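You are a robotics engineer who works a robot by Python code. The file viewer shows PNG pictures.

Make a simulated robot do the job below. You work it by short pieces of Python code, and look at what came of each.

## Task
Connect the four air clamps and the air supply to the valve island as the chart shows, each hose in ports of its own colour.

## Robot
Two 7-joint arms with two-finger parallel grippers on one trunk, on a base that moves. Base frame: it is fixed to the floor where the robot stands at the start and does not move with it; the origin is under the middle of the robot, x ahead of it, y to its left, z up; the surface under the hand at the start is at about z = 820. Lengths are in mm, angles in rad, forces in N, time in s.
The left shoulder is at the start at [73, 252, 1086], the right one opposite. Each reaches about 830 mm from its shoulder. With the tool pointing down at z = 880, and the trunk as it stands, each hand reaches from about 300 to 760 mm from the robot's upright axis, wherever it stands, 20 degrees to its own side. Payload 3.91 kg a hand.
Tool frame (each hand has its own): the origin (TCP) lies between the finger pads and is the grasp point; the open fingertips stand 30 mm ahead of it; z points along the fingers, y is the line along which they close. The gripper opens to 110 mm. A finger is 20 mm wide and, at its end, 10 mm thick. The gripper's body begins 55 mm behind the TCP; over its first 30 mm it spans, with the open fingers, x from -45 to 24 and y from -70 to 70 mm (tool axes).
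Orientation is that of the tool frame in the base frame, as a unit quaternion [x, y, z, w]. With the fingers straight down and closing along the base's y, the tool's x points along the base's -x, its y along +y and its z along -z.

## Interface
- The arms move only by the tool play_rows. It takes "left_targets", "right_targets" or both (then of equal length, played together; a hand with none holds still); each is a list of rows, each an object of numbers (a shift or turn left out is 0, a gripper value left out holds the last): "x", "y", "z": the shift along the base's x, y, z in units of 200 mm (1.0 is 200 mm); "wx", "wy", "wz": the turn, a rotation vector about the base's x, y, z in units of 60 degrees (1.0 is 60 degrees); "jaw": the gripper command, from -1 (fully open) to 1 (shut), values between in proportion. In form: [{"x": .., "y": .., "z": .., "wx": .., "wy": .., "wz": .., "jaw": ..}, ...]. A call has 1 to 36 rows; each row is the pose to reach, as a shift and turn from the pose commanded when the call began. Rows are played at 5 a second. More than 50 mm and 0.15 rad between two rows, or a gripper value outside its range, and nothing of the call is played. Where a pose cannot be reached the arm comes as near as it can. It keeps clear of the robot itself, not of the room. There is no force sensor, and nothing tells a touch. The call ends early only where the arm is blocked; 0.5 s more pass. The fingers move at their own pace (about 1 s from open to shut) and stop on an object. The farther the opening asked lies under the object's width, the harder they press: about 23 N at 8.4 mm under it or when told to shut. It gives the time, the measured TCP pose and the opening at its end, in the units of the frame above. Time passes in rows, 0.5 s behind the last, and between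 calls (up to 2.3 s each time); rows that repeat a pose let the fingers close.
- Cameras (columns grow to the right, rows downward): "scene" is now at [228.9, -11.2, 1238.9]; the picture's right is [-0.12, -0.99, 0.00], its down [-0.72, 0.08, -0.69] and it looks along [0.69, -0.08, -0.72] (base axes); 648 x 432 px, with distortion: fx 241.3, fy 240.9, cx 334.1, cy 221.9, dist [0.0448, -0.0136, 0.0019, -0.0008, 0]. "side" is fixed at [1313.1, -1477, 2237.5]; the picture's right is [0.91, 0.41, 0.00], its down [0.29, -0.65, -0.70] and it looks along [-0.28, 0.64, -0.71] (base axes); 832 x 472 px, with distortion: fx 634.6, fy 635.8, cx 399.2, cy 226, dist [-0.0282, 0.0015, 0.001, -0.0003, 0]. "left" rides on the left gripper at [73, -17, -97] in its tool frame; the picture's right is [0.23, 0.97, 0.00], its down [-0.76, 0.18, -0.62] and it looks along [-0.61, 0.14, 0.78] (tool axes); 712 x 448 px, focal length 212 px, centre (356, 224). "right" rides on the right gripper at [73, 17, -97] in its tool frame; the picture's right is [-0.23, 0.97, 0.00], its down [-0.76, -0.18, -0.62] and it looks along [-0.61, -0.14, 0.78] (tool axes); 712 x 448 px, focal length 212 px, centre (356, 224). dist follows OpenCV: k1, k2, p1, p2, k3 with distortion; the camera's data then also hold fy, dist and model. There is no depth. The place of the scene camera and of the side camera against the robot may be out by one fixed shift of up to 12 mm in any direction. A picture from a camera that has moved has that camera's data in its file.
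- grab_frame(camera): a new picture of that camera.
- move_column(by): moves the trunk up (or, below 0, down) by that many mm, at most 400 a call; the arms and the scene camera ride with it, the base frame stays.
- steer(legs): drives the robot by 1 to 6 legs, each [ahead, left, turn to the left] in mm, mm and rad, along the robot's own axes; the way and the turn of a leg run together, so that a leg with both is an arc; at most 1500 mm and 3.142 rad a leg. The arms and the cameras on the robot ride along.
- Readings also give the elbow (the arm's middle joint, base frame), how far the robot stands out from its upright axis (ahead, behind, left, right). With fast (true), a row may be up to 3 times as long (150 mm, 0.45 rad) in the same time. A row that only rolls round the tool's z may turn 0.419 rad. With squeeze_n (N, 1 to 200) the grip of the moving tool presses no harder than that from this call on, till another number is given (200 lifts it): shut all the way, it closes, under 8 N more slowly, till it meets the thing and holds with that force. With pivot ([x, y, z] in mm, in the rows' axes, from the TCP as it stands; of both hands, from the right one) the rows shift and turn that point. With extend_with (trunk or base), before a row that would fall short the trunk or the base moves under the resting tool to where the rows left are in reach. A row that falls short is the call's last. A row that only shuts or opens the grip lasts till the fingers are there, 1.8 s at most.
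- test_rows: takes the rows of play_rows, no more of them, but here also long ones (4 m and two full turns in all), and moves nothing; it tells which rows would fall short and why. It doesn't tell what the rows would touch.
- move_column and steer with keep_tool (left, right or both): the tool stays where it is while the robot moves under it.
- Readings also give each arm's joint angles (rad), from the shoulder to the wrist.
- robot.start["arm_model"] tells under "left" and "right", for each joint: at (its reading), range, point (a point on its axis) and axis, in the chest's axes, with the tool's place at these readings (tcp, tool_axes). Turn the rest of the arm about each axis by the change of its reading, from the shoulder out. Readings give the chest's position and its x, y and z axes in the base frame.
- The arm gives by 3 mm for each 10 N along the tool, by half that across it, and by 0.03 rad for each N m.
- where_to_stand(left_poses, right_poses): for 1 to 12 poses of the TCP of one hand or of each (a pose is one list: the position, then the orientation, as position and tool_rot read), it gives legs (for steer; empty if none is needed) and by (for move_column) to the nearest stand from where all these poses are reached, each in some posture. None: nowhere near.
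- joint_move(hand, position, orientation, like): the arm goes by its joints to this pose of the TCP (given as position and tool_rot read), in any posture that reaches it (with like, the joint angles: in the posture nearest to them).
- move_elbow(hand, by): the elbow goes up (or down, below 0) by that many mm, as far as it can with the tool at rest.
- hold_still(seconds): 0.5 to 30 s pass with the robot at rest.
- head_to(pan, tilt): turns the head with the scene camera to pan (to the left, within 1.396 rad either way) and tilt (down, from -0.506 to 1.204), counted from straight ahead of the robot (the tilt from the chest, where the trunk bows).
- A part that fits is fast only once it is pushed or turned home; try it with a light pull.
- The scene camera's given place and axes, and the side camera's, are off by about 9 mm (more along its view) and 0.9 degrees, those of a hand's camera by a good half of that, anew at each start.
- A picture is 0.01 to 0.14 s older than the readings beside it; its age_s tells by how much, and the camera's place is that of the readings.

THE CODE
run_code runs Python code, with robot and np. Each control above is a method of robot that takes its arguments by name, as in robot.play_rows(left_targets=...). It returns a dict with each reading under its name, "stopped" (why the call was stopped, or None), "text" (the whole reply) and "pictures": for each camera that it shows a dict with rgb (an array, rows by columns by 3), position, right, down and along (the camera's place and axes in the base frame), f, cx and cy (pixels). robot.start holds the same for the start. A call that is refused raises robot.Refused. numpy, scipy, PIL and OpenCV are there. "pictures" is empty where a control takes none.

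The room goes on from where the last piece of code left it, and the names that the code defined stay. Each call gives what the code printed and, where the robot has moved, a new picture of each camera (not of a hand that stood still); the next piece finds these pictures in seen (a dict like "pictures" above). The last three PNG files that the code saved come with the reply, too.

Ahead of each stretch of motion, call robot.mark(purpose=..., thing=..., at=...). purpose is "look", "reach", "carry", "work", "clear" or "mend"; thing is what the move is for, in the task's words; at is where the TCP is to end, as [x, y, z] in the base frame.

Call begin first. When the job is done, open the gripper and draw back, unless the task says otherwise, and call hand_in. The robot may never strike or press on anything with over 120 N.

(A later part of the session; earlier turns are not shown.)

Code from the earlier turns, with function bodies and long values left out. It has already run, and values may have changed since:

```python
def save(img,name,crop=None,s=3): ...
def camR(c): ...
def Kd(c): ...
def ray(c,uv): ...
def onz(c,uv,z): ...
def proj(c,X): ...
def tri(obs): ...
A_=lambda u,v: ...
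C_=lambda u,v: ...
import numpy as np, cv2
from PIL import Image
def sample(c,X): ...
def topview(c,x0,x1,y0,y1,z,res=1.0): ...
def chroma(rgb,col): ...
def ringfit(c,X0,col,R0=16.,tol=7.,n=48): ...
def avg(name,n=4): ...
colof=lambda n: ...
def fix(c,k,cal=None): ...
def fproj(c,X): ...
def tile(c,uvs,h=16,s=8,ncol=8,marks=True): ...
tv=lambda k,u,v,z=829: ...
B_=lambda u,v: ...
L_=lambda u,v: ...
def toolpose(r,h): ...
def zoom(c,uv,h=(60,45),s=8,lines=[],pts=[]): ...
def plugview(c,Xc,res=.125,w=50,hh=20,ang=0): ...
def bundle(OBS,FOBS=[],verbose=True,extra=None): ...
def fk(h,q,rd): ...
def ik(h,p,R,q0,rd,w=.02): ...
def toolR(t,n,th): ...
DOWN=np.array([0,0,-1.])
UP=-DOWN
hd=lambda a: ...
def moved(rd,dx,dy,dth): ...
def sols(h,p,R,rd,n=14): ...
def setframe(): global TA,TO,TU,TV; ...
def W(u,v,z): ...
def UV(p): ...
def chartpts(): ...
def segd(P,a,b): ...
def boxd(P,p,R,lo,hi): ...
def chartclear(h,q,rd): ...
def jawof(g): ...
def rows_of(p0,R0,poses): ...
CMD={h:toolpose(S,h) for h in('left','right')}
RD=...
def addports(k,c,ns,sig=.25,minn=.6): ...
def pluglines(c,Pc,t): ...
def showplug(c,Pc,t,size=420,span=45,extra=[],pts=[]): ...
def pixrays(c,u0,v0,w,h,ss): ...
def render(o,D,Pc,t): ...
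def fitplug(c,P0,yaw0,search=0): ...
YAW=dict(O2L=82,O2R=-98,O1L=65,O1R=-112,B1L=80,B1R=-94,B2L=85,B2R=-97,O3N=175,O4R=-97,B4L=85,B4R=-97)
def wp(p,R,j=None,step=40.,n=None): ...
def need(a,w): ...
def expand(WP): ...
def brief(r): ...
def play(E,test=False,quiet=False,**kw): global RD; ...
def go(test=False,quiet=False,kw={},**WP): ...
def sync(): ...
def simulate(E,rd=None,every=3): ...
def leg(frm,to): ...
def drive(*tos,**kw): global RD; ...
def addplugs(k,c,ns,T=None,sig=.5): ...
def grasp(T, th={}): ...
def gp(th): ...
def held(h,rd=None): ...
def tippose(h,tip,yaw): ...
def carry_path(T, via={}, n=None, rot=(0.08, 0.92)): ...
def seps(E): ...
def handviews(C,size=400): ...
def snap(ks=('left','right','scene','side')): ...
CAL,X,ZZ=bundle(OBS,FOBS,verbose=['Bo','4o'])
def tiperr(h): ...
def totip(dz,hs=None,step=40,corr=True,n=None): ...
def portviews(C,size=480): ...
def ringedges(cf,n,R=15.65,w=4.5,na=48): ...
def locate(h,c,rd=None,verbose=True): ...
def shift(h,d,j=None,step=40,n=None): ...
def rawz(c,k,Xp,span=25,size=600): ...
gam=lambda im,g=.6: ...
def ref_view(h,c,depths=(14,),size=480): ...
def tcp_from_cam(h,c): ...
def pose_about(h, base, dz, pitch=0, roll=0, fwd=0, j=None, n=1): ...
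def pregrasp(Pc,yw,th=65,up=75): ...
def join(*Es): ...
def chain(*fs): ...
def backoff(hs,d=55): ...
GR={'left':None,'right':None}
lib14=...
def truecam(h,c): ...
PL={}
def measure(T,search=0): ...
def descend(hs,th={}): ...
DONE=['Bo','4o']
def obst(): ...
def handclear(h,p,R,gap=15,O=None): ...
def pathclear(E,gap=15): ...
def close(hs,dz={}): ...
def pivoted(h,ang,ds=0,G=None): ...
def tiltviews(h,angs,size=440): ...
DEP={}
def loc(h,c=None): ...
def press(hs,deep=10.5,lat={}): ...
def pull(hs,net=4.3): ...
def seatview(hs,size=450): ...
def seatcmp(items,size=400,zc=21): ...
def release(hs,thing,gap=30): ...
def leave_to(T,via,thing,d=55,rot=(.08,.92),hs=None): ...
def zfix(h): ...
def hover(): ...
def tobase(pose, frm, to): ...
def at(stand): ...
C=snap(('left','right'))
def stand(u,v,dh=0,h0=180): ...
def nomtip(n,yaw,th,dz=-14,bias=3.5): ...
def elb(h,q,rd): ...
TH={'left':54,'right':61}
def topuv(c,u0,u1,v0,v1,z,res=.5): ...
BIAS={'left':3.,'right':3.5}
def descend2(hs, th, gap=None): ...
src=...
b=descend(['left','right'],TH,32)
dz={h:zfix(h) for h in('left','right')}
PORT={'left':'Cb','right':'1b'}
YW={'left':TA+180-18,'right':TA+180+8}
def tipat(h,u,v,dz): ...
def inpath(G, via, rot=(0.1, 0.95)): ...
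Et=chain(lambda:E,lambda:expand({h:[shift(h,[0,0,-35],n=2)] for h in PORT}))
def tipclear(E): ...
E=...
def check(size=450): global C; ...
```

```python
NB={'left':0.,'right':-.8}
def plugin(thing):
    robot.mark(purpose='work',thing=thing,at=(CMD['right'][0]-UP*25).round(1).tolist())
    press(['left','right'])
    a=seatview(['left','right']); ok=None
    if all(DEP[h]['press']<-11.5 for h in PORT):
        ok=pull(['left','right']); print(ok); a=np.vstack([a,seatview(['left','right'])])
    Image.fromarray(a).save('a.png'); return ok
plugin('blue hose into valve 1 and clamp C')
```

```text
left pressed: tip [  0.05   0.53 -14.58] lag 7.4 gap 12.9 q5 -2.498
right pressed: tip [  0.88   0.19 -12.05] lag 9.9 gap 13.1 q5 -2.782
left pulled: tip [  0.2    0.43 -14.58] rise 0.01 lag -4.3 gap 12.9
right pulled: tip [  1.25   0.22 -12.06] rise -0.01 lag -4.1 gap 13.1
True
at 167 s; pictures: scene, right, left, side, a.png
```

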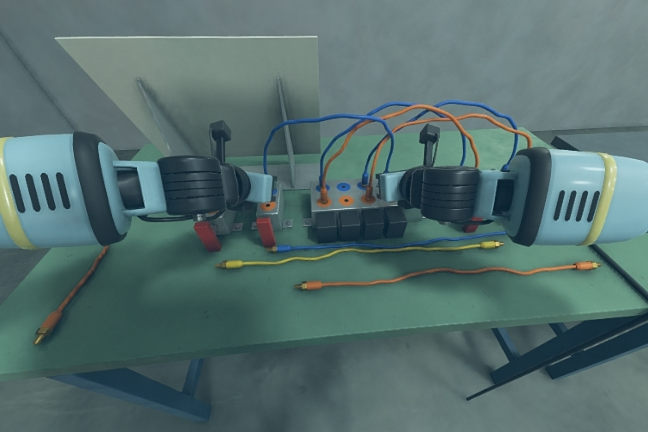

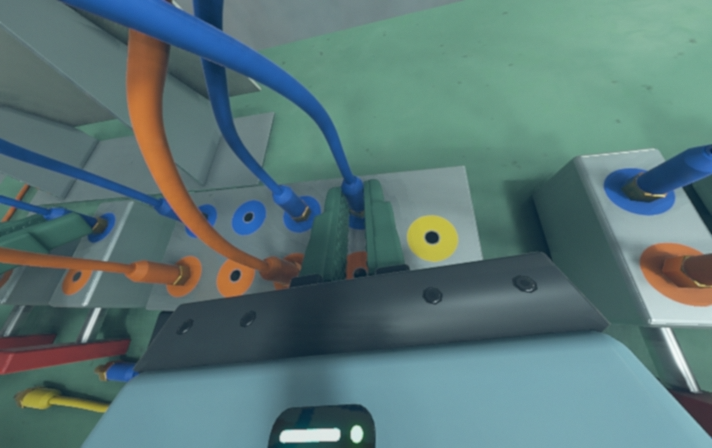

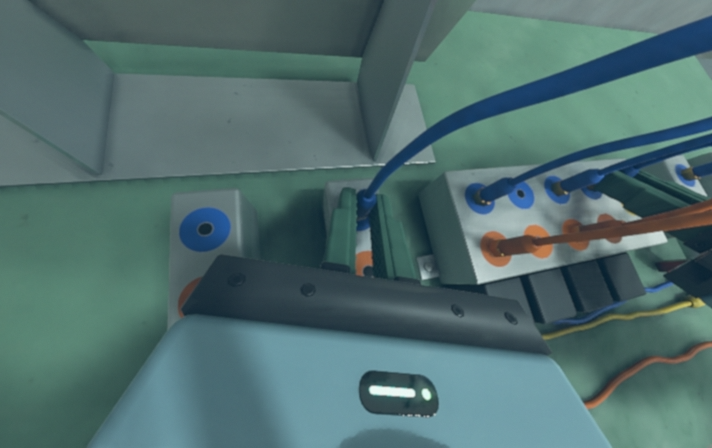

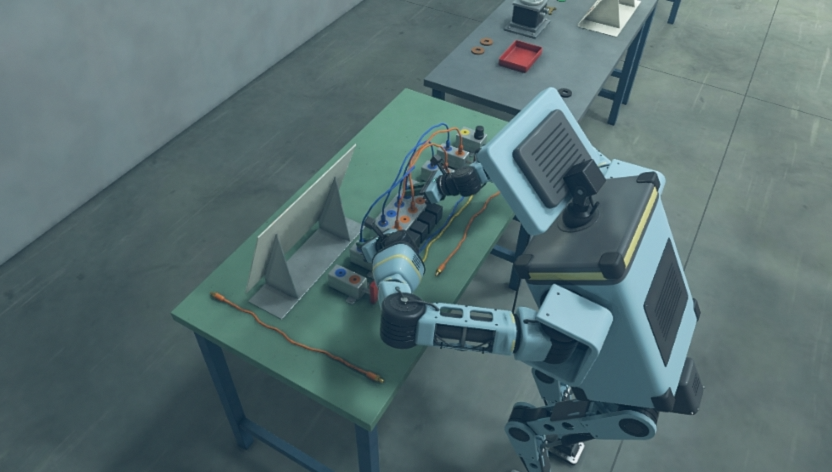

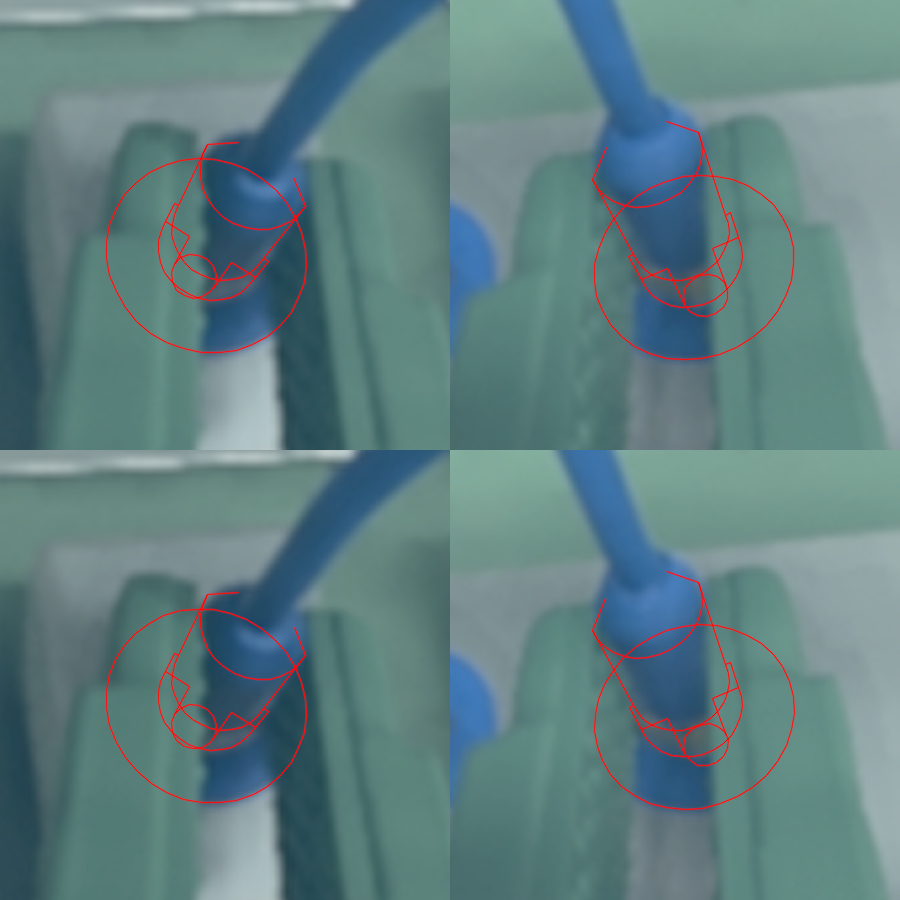

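```python
import inspect
import dis
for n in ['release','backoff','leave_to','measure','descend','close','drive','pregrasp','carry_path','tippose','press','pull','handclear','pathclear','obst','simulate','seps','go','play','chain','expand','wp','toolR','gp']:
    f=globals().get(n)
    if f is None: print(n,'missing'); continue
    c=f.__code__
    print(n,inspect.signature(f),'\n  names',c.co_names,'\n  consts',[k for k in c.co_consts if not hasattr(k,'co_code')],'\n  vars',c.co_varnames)
print({k:np.round(UV(v),1) for k,v in X.items()})
print(YAW)
print(CMD,TH,PORT,YW,DONE,BIAS,NB)
```

```text
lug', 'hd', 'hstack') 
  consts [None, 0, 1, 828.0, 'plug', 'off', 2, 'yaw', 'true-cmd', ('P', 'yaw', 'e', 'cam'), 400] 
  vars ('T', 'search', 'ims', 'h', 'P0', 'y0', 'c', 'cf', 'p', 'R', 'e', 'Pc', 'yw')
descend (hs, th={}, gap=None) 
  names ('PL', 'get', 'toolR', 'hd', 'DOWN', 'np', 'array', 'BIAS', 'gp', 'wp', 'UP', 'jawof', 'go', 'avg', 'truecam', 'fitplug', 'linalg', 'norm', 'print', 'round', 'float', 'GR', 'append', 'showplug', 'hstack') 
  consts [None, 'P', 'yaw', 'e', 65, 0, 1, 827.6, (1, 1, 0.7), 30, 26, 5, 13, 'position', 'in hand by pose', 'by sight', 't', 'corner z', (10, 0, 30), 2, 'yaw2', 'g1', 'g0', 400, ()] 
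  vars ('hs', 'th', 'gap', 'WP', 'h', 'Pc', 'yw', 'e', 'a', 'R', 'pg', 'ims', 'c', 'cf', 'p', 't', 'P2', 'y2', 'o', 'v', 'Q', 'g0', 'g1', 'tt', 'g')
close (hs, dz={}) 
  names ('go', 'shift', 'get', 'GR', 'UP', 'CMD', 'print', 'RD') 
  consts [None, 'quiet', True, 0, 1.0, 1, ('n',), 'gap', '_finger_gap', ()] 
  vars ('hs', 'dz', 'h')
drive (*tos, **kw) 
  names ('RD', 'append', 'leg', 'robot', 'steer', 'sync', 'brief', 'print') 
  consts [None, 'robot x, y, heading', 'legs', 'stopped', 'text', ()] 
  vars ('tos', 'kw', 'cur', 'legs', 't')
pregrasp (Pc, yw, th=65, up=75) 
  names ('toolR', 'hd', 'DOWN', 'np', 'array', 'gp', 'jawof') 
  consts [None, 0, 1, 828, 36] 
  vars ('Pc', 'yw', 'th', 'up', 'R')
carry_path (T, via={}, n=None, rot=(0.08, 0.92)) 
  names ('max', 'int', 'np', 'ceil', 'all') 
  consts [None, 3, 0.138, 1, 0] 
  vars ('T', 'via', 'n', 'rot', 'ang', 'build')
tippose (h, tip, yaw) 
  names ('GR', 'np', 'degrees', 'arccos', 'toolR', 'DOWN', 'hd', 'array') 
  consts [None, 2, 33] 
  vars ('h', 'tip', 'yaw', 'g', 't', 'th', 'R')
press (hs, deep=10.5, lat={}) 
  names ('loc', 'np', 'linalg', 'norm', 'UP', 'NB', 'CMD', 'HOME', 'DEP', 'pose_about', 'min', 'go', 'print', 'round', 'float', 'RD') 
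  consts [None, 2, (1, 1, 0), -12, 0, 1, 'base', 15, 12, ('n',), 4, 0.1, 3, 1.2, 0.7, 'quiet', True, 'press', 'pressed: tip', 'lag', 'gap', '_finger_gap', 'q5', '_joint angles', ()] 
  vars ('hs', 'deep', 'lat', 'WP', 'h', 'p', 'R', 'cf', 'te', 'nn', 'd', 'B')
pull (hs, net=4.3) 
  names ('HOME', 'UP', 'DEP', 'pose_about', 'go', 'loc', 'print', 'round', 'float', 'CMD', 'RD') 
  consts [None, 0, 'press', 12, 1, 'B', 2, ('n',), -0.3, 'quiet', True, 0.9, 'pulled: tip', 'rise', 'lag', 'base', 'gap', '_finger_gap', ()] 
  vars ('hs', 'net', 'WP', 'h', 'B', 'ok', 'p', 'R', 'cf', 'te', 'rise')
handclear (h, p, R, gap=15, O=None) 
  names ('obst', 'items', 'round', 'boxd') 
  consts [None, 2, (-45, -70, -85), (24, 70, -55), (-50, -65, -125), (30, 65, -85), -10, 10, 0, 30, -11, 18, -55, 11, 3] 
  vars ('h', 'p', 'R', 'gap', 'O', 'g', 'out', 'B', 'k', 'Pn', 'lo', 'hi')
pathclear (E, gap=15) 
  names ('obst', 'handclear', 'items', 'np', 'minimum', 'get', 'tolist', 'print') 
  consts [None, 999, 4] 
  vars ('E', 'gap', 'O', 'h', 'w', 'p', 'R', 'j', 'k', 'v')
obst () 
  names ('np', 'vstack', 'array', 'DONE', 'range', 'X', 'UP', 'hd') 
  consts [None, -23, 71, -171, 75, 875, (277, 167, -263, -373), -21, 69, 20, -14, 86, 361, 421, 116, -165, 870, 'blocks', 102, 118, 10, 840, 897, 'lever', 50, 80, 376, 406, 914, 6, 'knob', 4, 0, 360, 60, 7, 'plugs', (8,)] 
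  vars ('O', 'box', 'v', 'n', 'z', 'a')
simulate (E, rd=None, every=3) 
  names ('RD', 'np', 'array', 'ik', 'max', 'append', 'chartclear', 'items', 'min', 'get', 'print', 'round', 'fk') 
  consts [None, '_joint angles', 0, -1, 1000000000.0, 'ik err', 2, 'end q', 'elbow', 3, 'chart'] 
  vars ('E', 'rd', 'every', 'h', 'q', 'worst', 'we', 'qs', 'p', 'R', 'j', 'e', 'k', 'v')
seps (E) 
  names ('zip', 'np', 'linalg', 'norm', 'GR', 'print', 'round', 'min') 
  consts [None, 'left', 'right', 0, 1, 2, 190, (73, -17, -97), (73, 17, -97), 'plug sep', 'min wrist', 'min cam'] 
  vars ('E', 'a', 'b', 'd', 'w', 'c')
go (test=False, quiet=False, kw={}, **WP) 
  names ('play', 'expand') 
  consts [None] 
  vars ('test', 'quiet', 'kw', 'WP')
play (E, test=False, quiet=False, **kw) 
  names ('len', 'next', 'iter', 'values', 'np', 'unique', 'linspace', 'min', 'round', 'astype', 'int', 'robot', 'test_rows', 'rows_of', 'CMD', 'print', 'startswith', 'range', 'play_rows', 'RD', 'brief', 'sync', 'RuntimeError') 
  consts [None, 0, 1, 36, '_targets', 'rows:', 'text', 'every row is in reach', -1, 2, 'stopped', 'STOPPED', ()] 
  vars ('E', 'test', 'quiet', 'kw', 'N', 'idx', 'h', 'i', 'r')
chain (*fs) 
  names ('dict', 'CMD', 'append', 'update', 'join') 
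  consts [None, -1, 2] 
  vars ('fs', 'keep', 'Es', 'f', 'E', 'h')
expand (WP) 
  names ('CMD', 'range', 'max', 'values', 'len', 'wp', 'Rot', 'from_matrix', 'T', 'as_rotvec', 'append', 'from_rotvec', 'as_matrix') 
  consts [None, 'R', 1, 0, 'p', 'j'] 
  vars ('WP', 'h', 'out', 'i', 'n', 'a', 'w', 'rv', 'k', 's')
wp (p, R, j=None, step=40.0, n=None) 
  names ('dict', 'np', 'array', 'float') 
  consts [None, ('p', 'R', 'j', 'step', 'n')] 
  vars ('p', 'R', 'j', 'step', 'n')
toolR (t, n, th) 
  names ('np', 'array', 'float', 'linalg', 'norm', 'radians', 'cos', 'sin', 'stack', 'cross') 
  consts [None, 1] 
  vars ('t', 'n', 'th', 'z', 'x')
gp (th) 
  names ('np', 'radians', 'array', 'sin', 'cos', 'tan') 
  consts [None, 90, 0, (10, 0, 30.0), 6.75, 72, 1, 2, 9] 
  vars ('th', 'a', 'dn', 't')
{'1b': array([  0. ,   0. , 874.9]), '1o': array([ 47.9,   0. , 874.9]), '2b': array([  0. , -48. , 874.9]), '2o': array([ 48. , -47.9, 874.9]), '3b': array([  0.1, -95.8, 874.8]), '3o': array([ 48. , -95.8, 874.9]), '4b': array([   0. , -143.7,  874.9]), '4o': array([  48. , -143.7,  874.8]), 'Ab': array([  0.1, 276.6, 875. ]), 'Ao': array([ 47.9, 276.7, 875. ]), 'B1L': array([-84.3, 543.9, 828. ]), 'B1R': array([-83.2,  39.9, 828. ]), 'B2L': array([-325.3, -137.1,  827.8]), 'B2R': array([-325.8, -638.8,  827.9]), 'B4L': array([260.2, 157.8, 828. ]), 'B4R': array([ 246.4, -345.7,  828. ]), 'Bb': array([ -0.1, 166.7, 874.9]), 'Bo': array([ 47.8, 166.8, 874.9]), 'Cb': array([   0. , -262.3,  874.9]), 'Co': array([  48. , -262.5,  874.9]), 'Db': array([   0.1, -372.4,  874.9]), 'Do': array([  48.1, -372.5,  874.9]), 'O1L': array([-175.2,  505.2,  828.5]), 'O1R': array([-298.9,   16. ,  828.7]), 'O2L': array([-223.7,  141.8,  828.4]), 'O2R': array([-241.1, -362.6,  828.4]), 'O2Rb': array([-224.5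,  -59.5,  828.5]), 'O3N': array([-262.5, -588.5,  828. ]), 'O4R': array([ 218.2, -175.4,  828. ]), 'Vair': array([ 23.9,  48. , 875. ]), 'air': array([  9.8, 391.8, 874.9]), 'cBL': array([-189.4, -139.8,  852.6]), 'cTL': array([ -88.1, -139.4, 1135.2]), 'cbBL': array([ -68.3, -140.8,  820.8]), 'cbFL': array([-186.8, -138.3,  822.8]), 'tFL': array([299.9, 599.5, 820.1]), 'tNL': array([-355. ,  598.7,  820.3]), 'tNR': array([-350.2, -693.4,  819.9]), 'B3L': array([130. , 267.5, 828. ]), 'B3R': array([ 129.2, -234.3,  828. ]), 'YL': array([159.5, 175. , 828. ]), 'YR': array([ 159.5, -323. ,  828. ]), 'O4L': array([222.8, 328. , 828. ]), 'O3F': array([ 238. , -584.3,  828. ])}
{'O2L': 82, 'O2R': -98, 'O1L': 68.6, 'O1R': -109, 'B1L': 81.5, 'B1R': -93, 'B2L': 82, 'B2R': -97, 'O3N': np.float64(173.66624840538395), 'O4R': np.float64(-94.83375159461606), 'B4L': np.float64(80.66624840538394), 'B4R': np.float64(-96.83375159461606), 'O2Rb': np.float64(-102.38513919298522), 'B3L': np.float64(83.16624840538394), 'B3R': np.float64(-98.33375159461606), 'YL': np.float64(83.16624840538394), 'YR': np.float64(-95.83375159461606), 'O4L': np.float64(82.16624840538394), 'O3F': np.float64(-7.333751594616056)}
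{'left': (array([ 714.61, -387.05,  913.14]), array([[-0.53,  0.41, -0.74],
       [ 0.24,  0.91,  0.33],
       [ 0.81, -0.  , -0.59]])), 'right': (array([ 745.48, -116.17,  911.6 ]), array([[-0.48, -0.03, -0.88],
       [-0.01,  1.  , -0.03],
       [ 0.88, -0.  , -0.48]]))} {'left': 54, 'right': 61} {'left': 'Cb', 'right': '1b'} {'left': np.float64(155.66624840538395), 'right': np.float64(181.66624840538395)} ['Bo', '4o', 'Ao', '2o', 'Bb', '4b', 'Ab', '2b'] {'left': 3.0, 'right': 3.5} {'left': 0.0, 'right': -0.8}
at 167 s; pictures: none, as the robot has not moved
```

```python
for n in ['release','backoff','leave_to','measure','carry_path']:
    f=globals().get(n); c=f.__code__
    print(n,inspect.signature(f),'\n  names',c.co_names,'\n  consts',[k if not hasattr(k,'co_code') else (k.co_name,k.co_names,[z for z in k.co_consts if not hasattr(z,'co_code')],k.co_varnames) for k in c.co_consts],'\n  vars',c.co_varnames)
C=snap()
Image.fromarray(gam(C['scene']['rgb'])).resize((1296,864),Image.BICUBIC).save('a.png')
Image.fromarray(gam(C['side']['rgb'])[60:330,220:640]).resize((1260,810),Image.BICUBIC).save('b.png')
Image.fromarray(gam(np.vstack([C['left']['rgb'],C['right']['rgb']]))).save('c.png')
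```

```text
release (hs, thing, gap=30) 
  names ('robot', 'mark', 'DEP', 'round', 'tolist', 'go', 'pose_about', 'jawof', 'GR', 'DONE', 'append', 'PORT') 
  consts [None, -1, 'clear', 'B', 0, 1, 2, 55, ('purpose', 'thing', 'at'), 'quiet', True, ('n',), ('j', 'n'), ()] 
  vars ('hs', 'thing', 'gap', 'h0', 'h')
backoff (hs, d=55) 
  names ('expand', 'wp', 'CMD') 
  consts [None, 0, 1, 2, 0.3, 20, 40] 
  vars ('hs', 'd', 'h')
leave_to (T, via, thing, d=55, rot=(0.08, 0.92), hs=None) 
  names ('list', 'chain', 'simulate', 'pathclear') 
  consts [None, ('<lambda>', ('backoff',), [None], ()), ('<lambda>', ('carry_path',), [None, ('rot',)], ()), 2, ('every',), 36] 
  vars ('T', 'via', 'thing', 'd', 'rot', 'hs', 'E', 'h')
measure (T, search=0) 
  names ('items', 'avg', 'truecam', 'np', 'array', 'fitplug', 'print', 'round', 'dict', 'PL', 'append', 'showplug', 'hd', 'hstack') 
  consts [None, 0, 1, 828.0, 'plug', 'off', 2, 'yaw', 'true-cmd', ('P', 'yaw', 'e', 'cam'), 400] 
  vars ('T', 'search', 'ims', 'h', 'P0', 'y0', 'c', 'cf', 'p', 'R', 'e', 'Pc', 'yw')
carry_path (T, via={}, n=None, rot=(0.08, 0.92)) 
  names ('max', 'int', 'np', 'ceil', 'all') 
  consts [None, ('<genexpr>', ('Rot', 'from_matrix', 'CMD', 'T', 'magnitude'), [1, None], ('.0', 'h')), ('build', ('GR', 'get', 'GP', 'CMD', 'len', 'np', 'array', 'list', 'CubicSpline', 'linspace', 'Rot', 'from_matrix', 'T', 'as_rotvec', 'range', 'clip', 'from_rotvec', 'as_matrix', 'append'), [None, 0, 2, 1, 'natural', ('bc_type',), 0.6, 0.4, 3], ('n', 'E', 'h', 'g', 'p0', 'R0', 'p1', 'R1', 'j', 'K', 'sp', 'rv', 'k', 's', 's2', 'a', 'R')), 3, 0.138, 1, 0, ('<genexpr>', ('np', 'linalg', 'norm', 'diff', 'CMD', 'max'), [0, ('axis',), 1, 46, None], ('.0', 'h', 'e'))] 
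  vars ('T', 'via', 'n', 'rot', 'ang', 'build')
at 167 s; pictures: a.png, b.png, c.png
```

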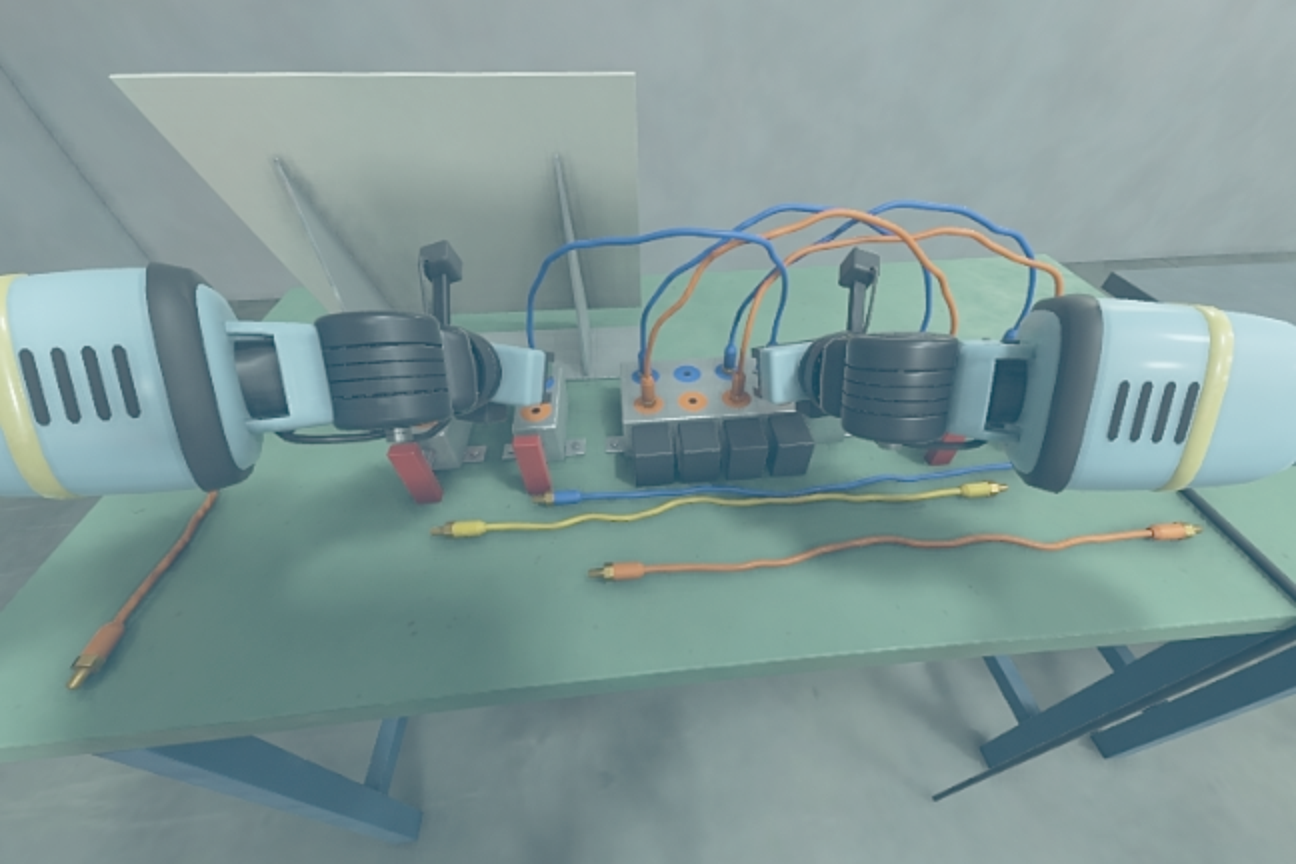

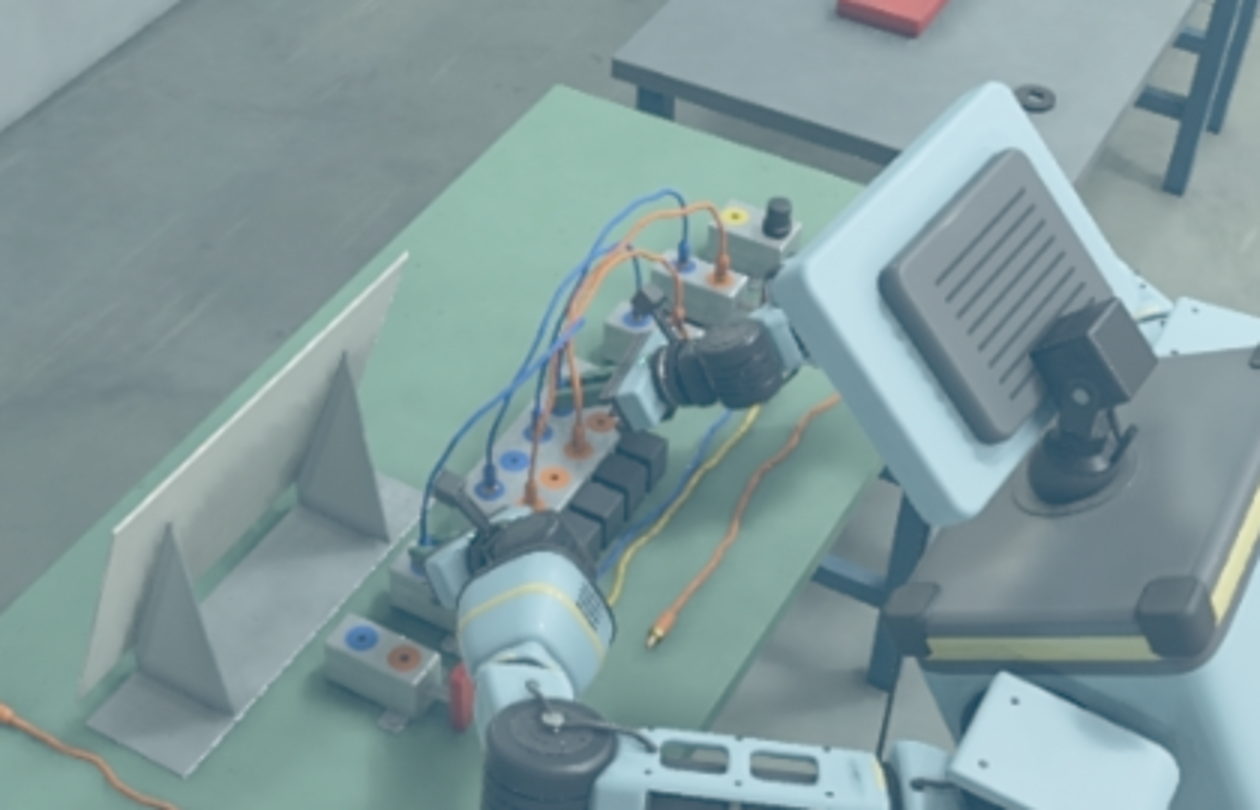

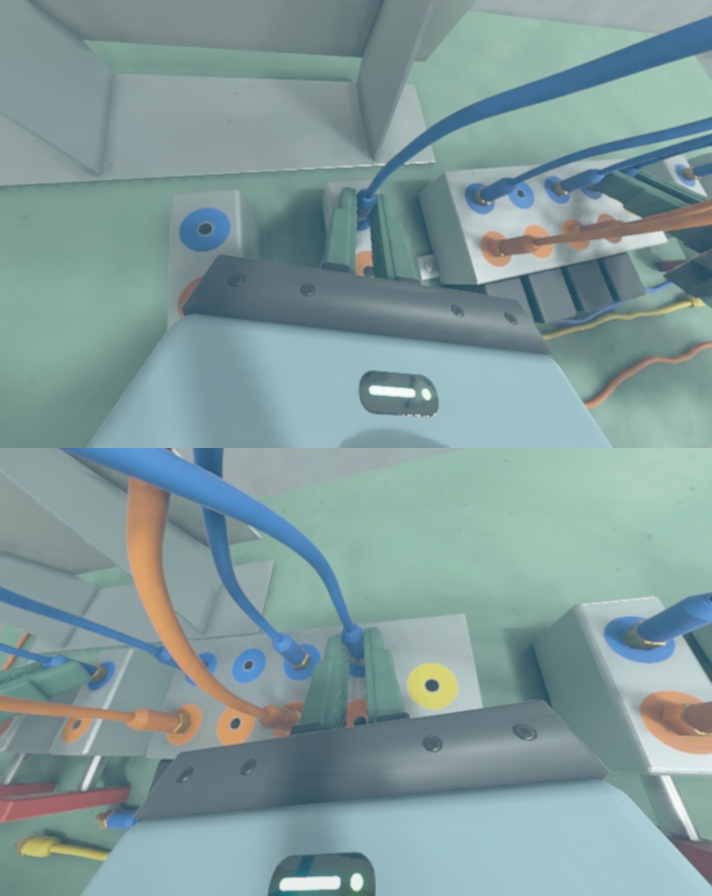

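```python
release(['left','right'],'blue hose (valve 1 to clamp C)',gap=28)
print(RD['left_finger_gap'],RD['right_finger_gap'],DONE,GR.keys(),PORT)
O=obst()
for th in (61,63):
  for u in (130,136):
    for v in (110,120,130,140,200,220,230,238,246,254):
        p,R,j=pregrasp(W(u,v,828),YAW['B3L'],th,0)
        print(th,u,v,handclear('right',p,R,24,O))
for th in (54,58,62):
    p,R,j=pregrasp(X['B3R'],YAW['B3R'],th,0); print('L',th,handclear('left',p,R,22,O))
```

```text
27.6 27.6 ['Bo', '4o', 'Ao', '2o', 'Bb', '4b', 'Ab', '2b', 'Cb', '1b'] dict_keys(['left', 'right']) {'left': 'Cb', 'right': '1b'}
61 130 110 {'blocks': [14, 37, 49, 29], 'lever': [51, 76, 35, 46], 'knob': [263, 275, 258, 266], 'plugs': [49, 62, 79, 73]}
61 130 120 {'blocks': [14, 37, 51, 30], 'lever': [42, 70, 25, 36], 'knob': [253, 266, 248, 256], 'plugs': [39, 58, 73, 67]}
61 130 130 {'blocks': [14, 37, 47, 34], 'lever': [35, 64, 16, 26], 'knob': [243, 256, 238, 246], 'plugs': [29, 50, 68, 61]}
61 130 140 {'blocks': [16, 37, 44, 34], 'lever': [29, 59, 7, 16], 'knob': [233, 246, 229, 236], 'plugs': [20, 43, 64, 56]}
61 130 200 {'blocks': [14, 44, 44, 31], 'lever': [0, 30, 4, 0], 'knob': [173, 187, 171, 177], 'plugs': [5, 17, 63, 45]}
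61 130 220 {'blocks': [14, 37, 50, 31], 'lever': [0, 20, 24, 0], 'knob': [153, 167, 152, 157], 'plugs': [5, 11, 70, 45]}
61 130 230 {'blocks': [14, 37, 51, 31], 'lever': [0, 16, 25, 7], 'knob': [143, 157, 142, 147], 'plugs': [5, 10, 73, 48]}
61 130 238 {'blocks': [14, 37, 47, 34], 'lever': [0, 16, 18, 15], 'knob': [135, 150, 135, 140], 'plugs': [5, 10, 69, 51]}
61 130 246 {'blocks': [14, 37, 45, 36], 'lever': [6, 15, 11, 20], 'knob': [127, 142, 128, 132], 'plugs': [8, 10, 65, 55]}
61 130 254 {'blocks': [17, 37, 43, 33], 'lever': [13, 15, 4, 12], 'knob': [119, 134, 120, 124], 'plugs': [13, 10, 62, 54]}
61 136 110 {'blocks': [14, 37, 53, 35], 'lever': [51, 76, 35, 46], 'knob': [263, 275, 259, 267], 'plugs': [50, 64, 84, 77]}
61 136 120 {'blocks': [14, 37, 56, 36], 'lever': [42, 70, 25, 36], 'knob': [253, 266, 249, 257], 'plugs': [40, 60, 78, 71]}
61 136 130 {'blocks': [14, 37, 52, 39], 'lever': [35, 64, 16, 26], 'knob': [243, 256, 239, 247], 'plugs': [31, 52, 73, 66]}
61 136 140 {'blocks': [16, 37, 49, 40], 'lever': [29, 59, 8, 16], 'knob': [233, 246, 229, 237], 'plugs': [23, 45, 69, 61]}
61 136 200 {'blocks': [14, 44, 50, 37], 'lever': [0, 30, 4, 0], 'knob': [173, 187, 172, 178], 'plugs': [11, 21, 68, 51]}
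61 136 220 {'blocks': [14, 37, 55, 37], 'lever': [0, 20, 24, 0], 'knob': [153, 167, 153, 158], 'plugs': [11, 16, 75, 51]}
61 136 230 {'blocks': [14, 37, 56, 37], 'lever': [0, 16, 25, 7], 'knob': [143, 157, 144, 148], 'plugs': [11, 16, 78, 53]}
61 136 238 {'blocks': [14, 37, 52, 39], 'lever': [0, 16, 18, 15], 'knob': [135, 150, 136, 141], 'plugs': [11, 16, 74, 56]}
61 136 246 {'blocks': [14, 37, 50, 41], 'lever': [6, 15, 11, 20], 'knob': [127, 142, 129, 133], 'plugs': [13, 16, 71, 60]}
61 136 254 {'blocks': [17, 37, 49, 39], 'lever': [13, 15, 4, 12], 'knob': [119, 134, 122, 125], 'plugs': [17, 16, 68, 60]}
63 130 110 {'blocks': [16, 40, 49, 29], 'lever': [48, 74, 35, 45], 'knob': [260, 272, 258, 266], 'plugs': [46, 63, 79, 73]}
63 130 120 {'blocks': [16, 40, 51, 31], 'lever': [40, 67, 26, 35], 'knob': [250, 262, 249, 256], 'plugs': [36, 55, 73, 67]}
63 130 130 {'blocks': [16, 40, 46, 35], 'lever': [33, 62, 17, 25], 'knob': [240, 252, 239, 246], 'plugs': [26, 47, 68, 61]}
63 130 140 {'blocks': [18, 40, 44, 34], 'lever': [27, 57, 8, 15], 'knob': [230, 242, 229, 236], 'plugs': [17, 41, 64, 56]}
63 130 200 {'blocks': [16, 45, 45, 31], 'lever': [0, 30, 5, 0], 'knob': [170, 183, 171, 176], 'plugs': [5, 17, 63, 45]}
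63 130 220 {'blocks': [16, 40, 50, 31], 'lever': [0, 21, 25, 0], 'knob': [150, 163, 152, 157], 'plugs': [5, 11, 70, 46]}
63 130 230 {'blocks': [16, 40, 51, 32], 'lever': [0, 18, 26, 9], 'knob': [140, 154, 143, 147], 'plugs': [5, 10, 73, 48]}
63 130 238 {'blocks': [16, 40, 47, 35], 'lever': [2, 18, 19, 17], 'knob': [132, 146, 136, 139], 'plugs': [5, 10, 69, 52]}
63 130 246 {'blocks': [16, 40, 44, 35], 'lever': [9, 18, 11, 19], 'knob': [124, 138, 128, 131], 'plugs': [10, 10, 65, 56]}
63 130 254 {'blocks': [19, 40, 43, 33], 'lever': [16, 18, 4, 11], 'knob': [116, 130, 121, 124], 'plugs': [14, 12, 62, 54]}
63 136 110 {'blocks': [16, 40, 53, 35], 'lever': [48, 74, 35, 45], 'knob': [260, 272, 259, 266], 'plugs': [47, 65, 84, 77]}
63 136 120 {'blocks': [16, 40, 56, 36], 'lever': [40, 67, 26, 35], 'knob': [250, 262, 249, 256], 'plugs': [38, 57, 78, 71]}
63 136 130 {'blocks': [16, 40, 52, 40], 'lever': [33, 62, 17, 25], 'knob': [240, 252, 240, 246], 'plugs': [29, 49, 73, 66]}
63 136 140 {'blocks': [18, 40, 49, 39], 'lever': [27, 57, 8, 15], 'knob': [230, 242, 230, 236], 'plugs': [21, 43, 69, 61]}
63 136 200 {'blocks': [16, 45, 50, 37], 'lever': [0, 30, 5, 0], 'knob': [170, 183, 172, 177], 'plugs': [11, 21, 68, 51]}
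63 136 220 {'blocks': [16, 40, 54, 37], 'lever': [0, 21, 25, 0], 'knob': [150, 163, 154, 158], 'plugs': [11, 16, 75, 52]}
63 136 230 {'blocks': [16, 40, 56, 38], 'lever': [0, 18, 26, 9], 'knob': [140, 154, 144, 148], 'plugs': [11, 16, 78, 54]}
63 136 238 {'blocks': [16, 40, 52, 40], 'lever': [2, 18, 19, 17], 'knob': [132, 146, 137, 140], 'plugs': [11, 16, 74, 57]}
63 136 246 {'blocks': [16, 40, 50, 41], 'lever': [9, 18, 11, 19], 'knob': [124, 138, 130, 132], 'plugs': [14, 16, 70, 61]}
63 136 254 {'blocks': [19, 40, 49, 38], 'lever': [16, 18, 4, 11], 'knob': [116, 130, 123, 125], 'plugs': [18, 17, 67, 59]}
L 54 {'blocks': [7, 28, 45, 24], 'lever': [37, 66, 8, 20], 'knob': [527, 499, 591, 557], 'plugs': [10, 12, 92, 59]}
L 58 {'blocks': [11, 33, 45, 28], 'lever': [33, 63, 9, 19], 'knob': [532, 506, 592, 561], 'plugs': [12, 12, 92, 61]}
L 62 {'blocks': [15, 38, 44, 33], 'lever': [29, 59, 10, 18], 'knob': [537, 514, 592, 564], 'plugs': [15, 15, 92, 63]}
at 168 s; pictures: scene, right, left, side
```

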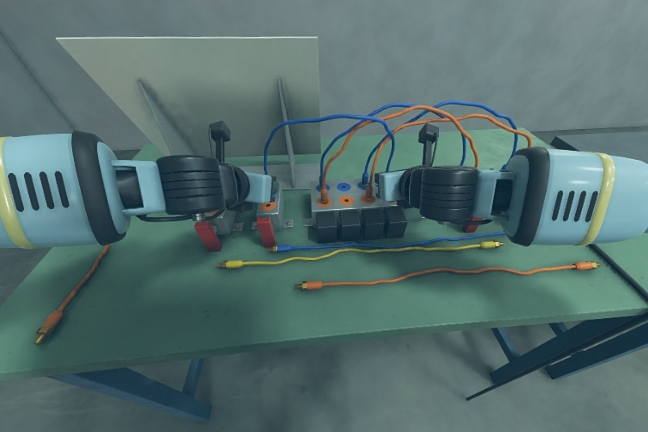

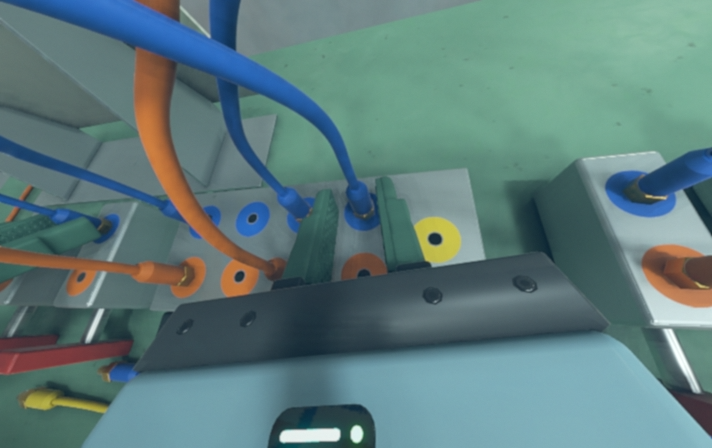

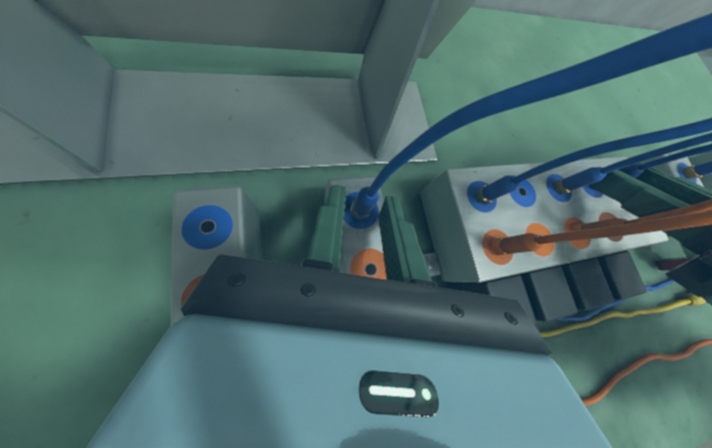

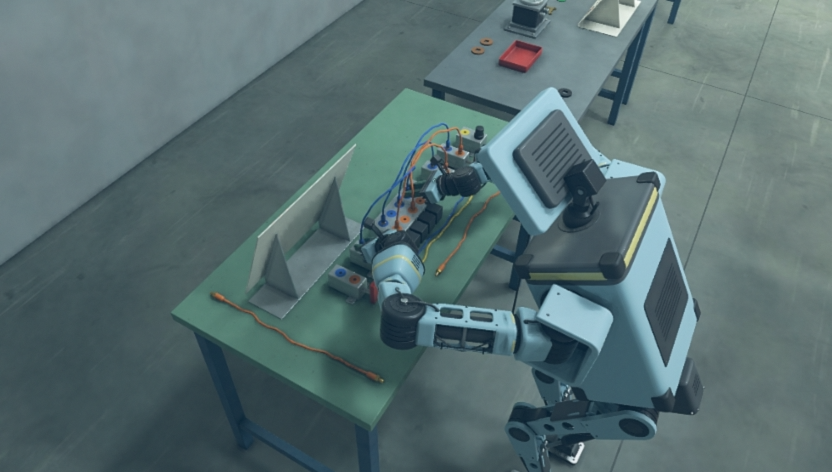

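```python
C=snap()
a=seatcmp([('right',C['right'],'1b'),('right',C['right'],'2b'),('right',C['right'],'Bb')],420,20)
b=seatcmp([('left',C['left'],'Cb'),('left',C['left'],'4b'),('left',C['left'],'2b')],420,20)
Image.fromarray(np.vstack([a,b])).save('a.png')
```

```text
at 168 s; pictures: a.png
```

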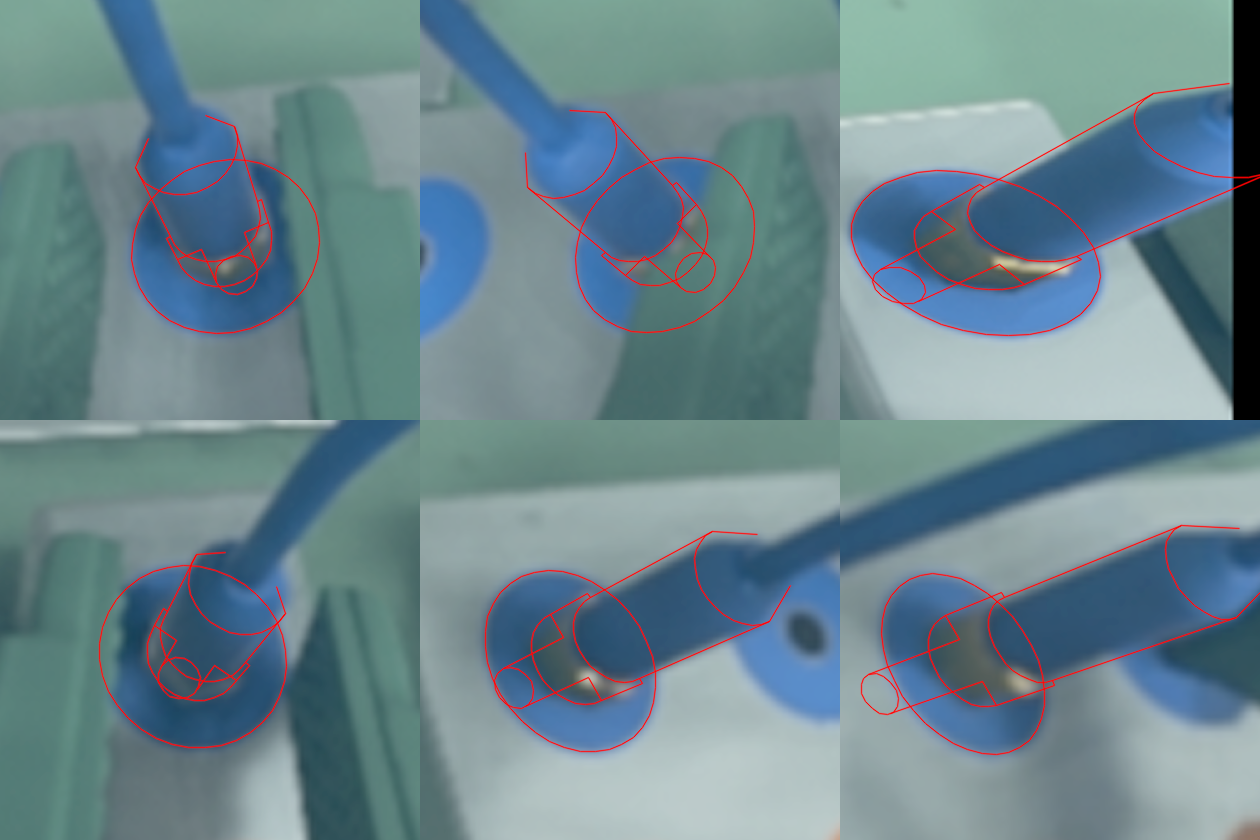

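```python
O=obst()
print('q now',RD['left_joint angles'],RD['right_joint angles'])
for th in (54,56,58,62):
    for yaw in (0,-18,-30,-40,-50,-60):
        p,R=nomtip('Db',yaw,th); q,e=ik('left',p,R,np.array(RD['left_joint angles']),RD)[:2]
        hc=handclear('left',p,R,26,O); print('Db',th,yaw,hc['lever'],hc['blocks'],np.round(e,2),np.round(q,2))
for th in (57,59,61,63):
    for yaw in (-8,0,8):
        p,R=nomtip('3b',yaw,th); q,e=ik('right',p,R,np.array(RD['right_joint angles']),RD)[:2]
        hc=handclear('right',p,R,24,O); print('3b',th,yaw,hc['plugs'],hc['blocks'],np.round(e,2),np.round(q,2))
print([ (j['range']) for j in robot.start['arm_model']['right']['joints']] if 'joints' in robot.start['arm_model']['right'] else robot.start['arm_model']['right'])
```

```text
q now [2.19, 0.531, -1.895, 1.698, -2.487, 0.798, 1.349] [2.054, 0.754, -1.777, 1.843, -2.779, 0.953, 1.484]
Db 54 0 [11, 22, 73, 45] [39, 68, 9, 24] 0.0 [ 2.19  0.68 -1.9   1.79 -2.56  1.01  1.52]
Db 54 -18 [8, 23, 67, 41] [38, 66, 8, 24] 0.0 [ 2.24  0.79 -1.96  1.76 -2.45  0.63  1.21]
Db 54 -30 [8, 26, 65, 42] [39, 68, 8, 23] 0.0 [ 2.32  0.8  -2.09  1.69 -2.17  0.36  0.86]
Db 54 -40 [9, 33, 65, 44] [41, 71, 8, 24] 0.0 [ 2.05  0.87 -1.71  1.6  -1.65  0.46  0.05]
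Db 54 -50 [19, 47, 66, 49] [46, 75, 8, 23] 0.0 [ 2.08  0.84 -1.74  1.47 -1.12  0.5  -0.55]
Db 54 -60 [35, 64, 68, 56] [52, 82, 8, 23] 0.0 [ 1.87  0.8  -1.4   1.32 -1.09  0.78 -0.83]
Db 56 0 [8, 18, 73, 43] [37, 66, 9, 23] 0.0 [ 2.18  0.69 -1.89  1.8  -2.62  1.02  1.55]
Db 56 -18 [5, 19, 67, 39] [35, 64, 9, 23] 0.0 [ 2.21  0.8  -1.94  1.78 -2.53  0.63  1.26]
Db 56 -30 [5, 23, 65, 39] [37, 66, 9, 23] 0.0 [ 2.34  0.79 -2.14  1.7  -2.32  0.32  1.02]
Db 56 -40 [6, 31, 65, 42] [39, 69, 9, 23] 0.0 [ 2.12  0.87 -1.81  1.61 -1.63  0.36  0.07]
Db 56 -50 [17, 46, 66, 48] [44, 74, 9, 23] 0.0 [ 1.99  0.86 -1.62  1.48 -1.18  0.51 -0.55]
Db 56 -60 [34, 63, 68, 55] [50, 80, 9, 23] 0.0 [ 2.46  0.62 -2.49  1.33 -2.84 -0.55  1.44]
Db 58 0 [6, 15, 73, 40] [35, 64, 9, 22] 0.0 [ 2.16  0.7  -1.89  1.81 -2.68  1.03  1.57]
Db 58 -18 [2, 16, 67, 37] [33, 62, 9, 22] 0.0 [ 2.18  0.81 -1.92  1.79 -2.6   0.63  1.3 ]
Db 58 -30 [2, 20, 65, 37] [34, 64, 9, 22] 0.0 [ 2.31  0.81 -2.11  1.71 -2.44  0.31  1.1 ]
Db 58 -40 [3, 29, 65, 41] [37, 67, 9, 22] 0.0 [ 2.05  0.88 -1.74  1.61 -1.67  0.35  0.07]
Db 58 -50 [16, 44, 66, 47] [42, 72, 9, 22] 0.0 [ 1.93  0.87 -1.55  1.49 -1.2   0.5  -0.57]
Db 58 -60 [33, 62, 68, 55] [49, 79, 9, 22] 0.0 [ 2.43  0.65 -2.45  1.33 -2.84 -0.54  1.41]
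Db 62 0 [0, 8, 73, 35] [31, 61, 9, 21] 0.0 [ 2.11  0.71 -1.87  1.83 -2.8   1.04  1.63]
Db 62 -18 [0, 10, 67, 32] [29, 58, 9, 21] 0.0 [ 2.11  0.83 -1.86  1.8  -2.75  0.63  1.37]
Db 62 -30 [0, 17, 65, 32] [30, 60, 9, 21] 0.0 [ 2.19  0.86 -1.98  1.73 -2.6   0.32  1.17]
Db 62 -40 [0, 26, 65, 37] [34, 63, 9, 21] 0.0 [ 2.36  0.8  -2.24  1.62 -2.36  0.01  0.97]
Db 62 -50 [14, 42, 66, 45] [39, 69, 9, 21] 0.0 [ 2.4   0.75 -2.34  1.49 -2.77 -0.27  1.34]
Db 62 -60 [31, 60, 68, 54] [46, 76, 9, 21] 0.0 [ 2.37  0.7  -2.36  1.33 -2.84 -0.54  1.36]
3b 57 -8 [17, 47, 19, 4] [29, 43, 9, 22] 0.0 [ 2.04  0.36 -1.72  1.65 -2.66  1.38  1.65]
3b 57 0 [22, 52, 19, 11] [31, 43, 9, 22] 0.0 [ 2.05  0.43 -1.74  1.71 -2.66  1.24  1.57]
3b 57 8 [17, 47, 19, 5] [29, 43, 9, 22] 0.0 [ 2.03  0.51 -1.71  1.74 -2.67  1.11  1.46]
3b 59 -8 [17, 47, 19, 4] [26, 39, 9, 22] 0.0 [ 2.03  0.36 -1.73  1.66 -2.7   1.39  1.67]
3b 59 0 [22, 52, 19, 11] [28, 39, 9, 22] 0.0 [ 2.03  0.44 -1.73  1.72 -2.72  1.25  1.59]
3b 59 8 [17, 47, 19, 5] [26, 39, 9, 22] 0.0 [ 2.05  0.51 -1.75  1.75 -2.72  1.1   1.52]
3b 61 -8 [17, 47, 19, 4] [24, 35, 9, 21] 0.0 [ 2.    0.37 -1.71  1.67 -2.77  1.41  1.67]
3b 61 0 [22, 52, 19, 11] [25, 36, 9, 21] 0.0 [ 2.02  0.44 -1.74  1.72 -2.77  1.26  1.62]
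3b 61 8 [16, 46, 19, 5] [23, 35, 9, 21] 0.0 [ 2.03  0.51 -1.75  1.76 -2.77  1.1   1.54]
3b 63 -8 [16, 46, 19, 4] [21, 31, 9, 21] 0.0 [ 2.    0.37 -1.72  1.68 -2.81  1.41  1.69]
3b 63 0 [22, 52, 19, 11] [22, 32, 9, 21] 0.0 [ 2.01  0.44 -1.74  1.73 -2.82  1.27  1.64]
3b 63 8 [16, 46, 19, 5] [21, 31, 9, 21] 0.0 [ 2.02  0.51 -1.75  1.77 -2.83  1.11  1.57]
{'at': [2.40489, 0.82118, -1.14668, 2.06211, -1.04545, 2.00992, -1.73573], 'range': [[-1.15192, 2.96706], [-0.40143, 2.56563], [-2.56563, 2.56563], [0.03491, 2.51327], [-2.86234, 2.86234], [-2.00713, 2.00713], [-3.00197, 3.00197]], 'point': [[20.0, -182.0, 0.0], [20.0, -252.0, 0.0], [65.7, -325.1, 50.4], [176.7, -476.9, 191.1], [182.0, -399.7, 258.7], [163.3, -213.2, 350.9], [191.4, -213.2, 303.6]], 'axis': [[0.0, -1.0, 0.0], [0.7407, 0.0, -0.6718], [0.4578, -0.7319, 0.5047], [-0.8774, -0.2804, 0.3892], [-0.0896, 0.8929, 0.4412], [-0.8477, 0.1642, -0.5044], [0.5113, -0.0002, -0.8594]], 'slides': [False, False, False, False, False, False, False], 'tcp': [260.4, -213.3, 187.6], 'tool_axes': [[-0.8594, -0.0001, -0.5113], [0.0001, 1.0, -0.0002], [0.5113, -0.0002, -0.8594]]}
at 168 s; pictures: none, as the robot has not moved
```

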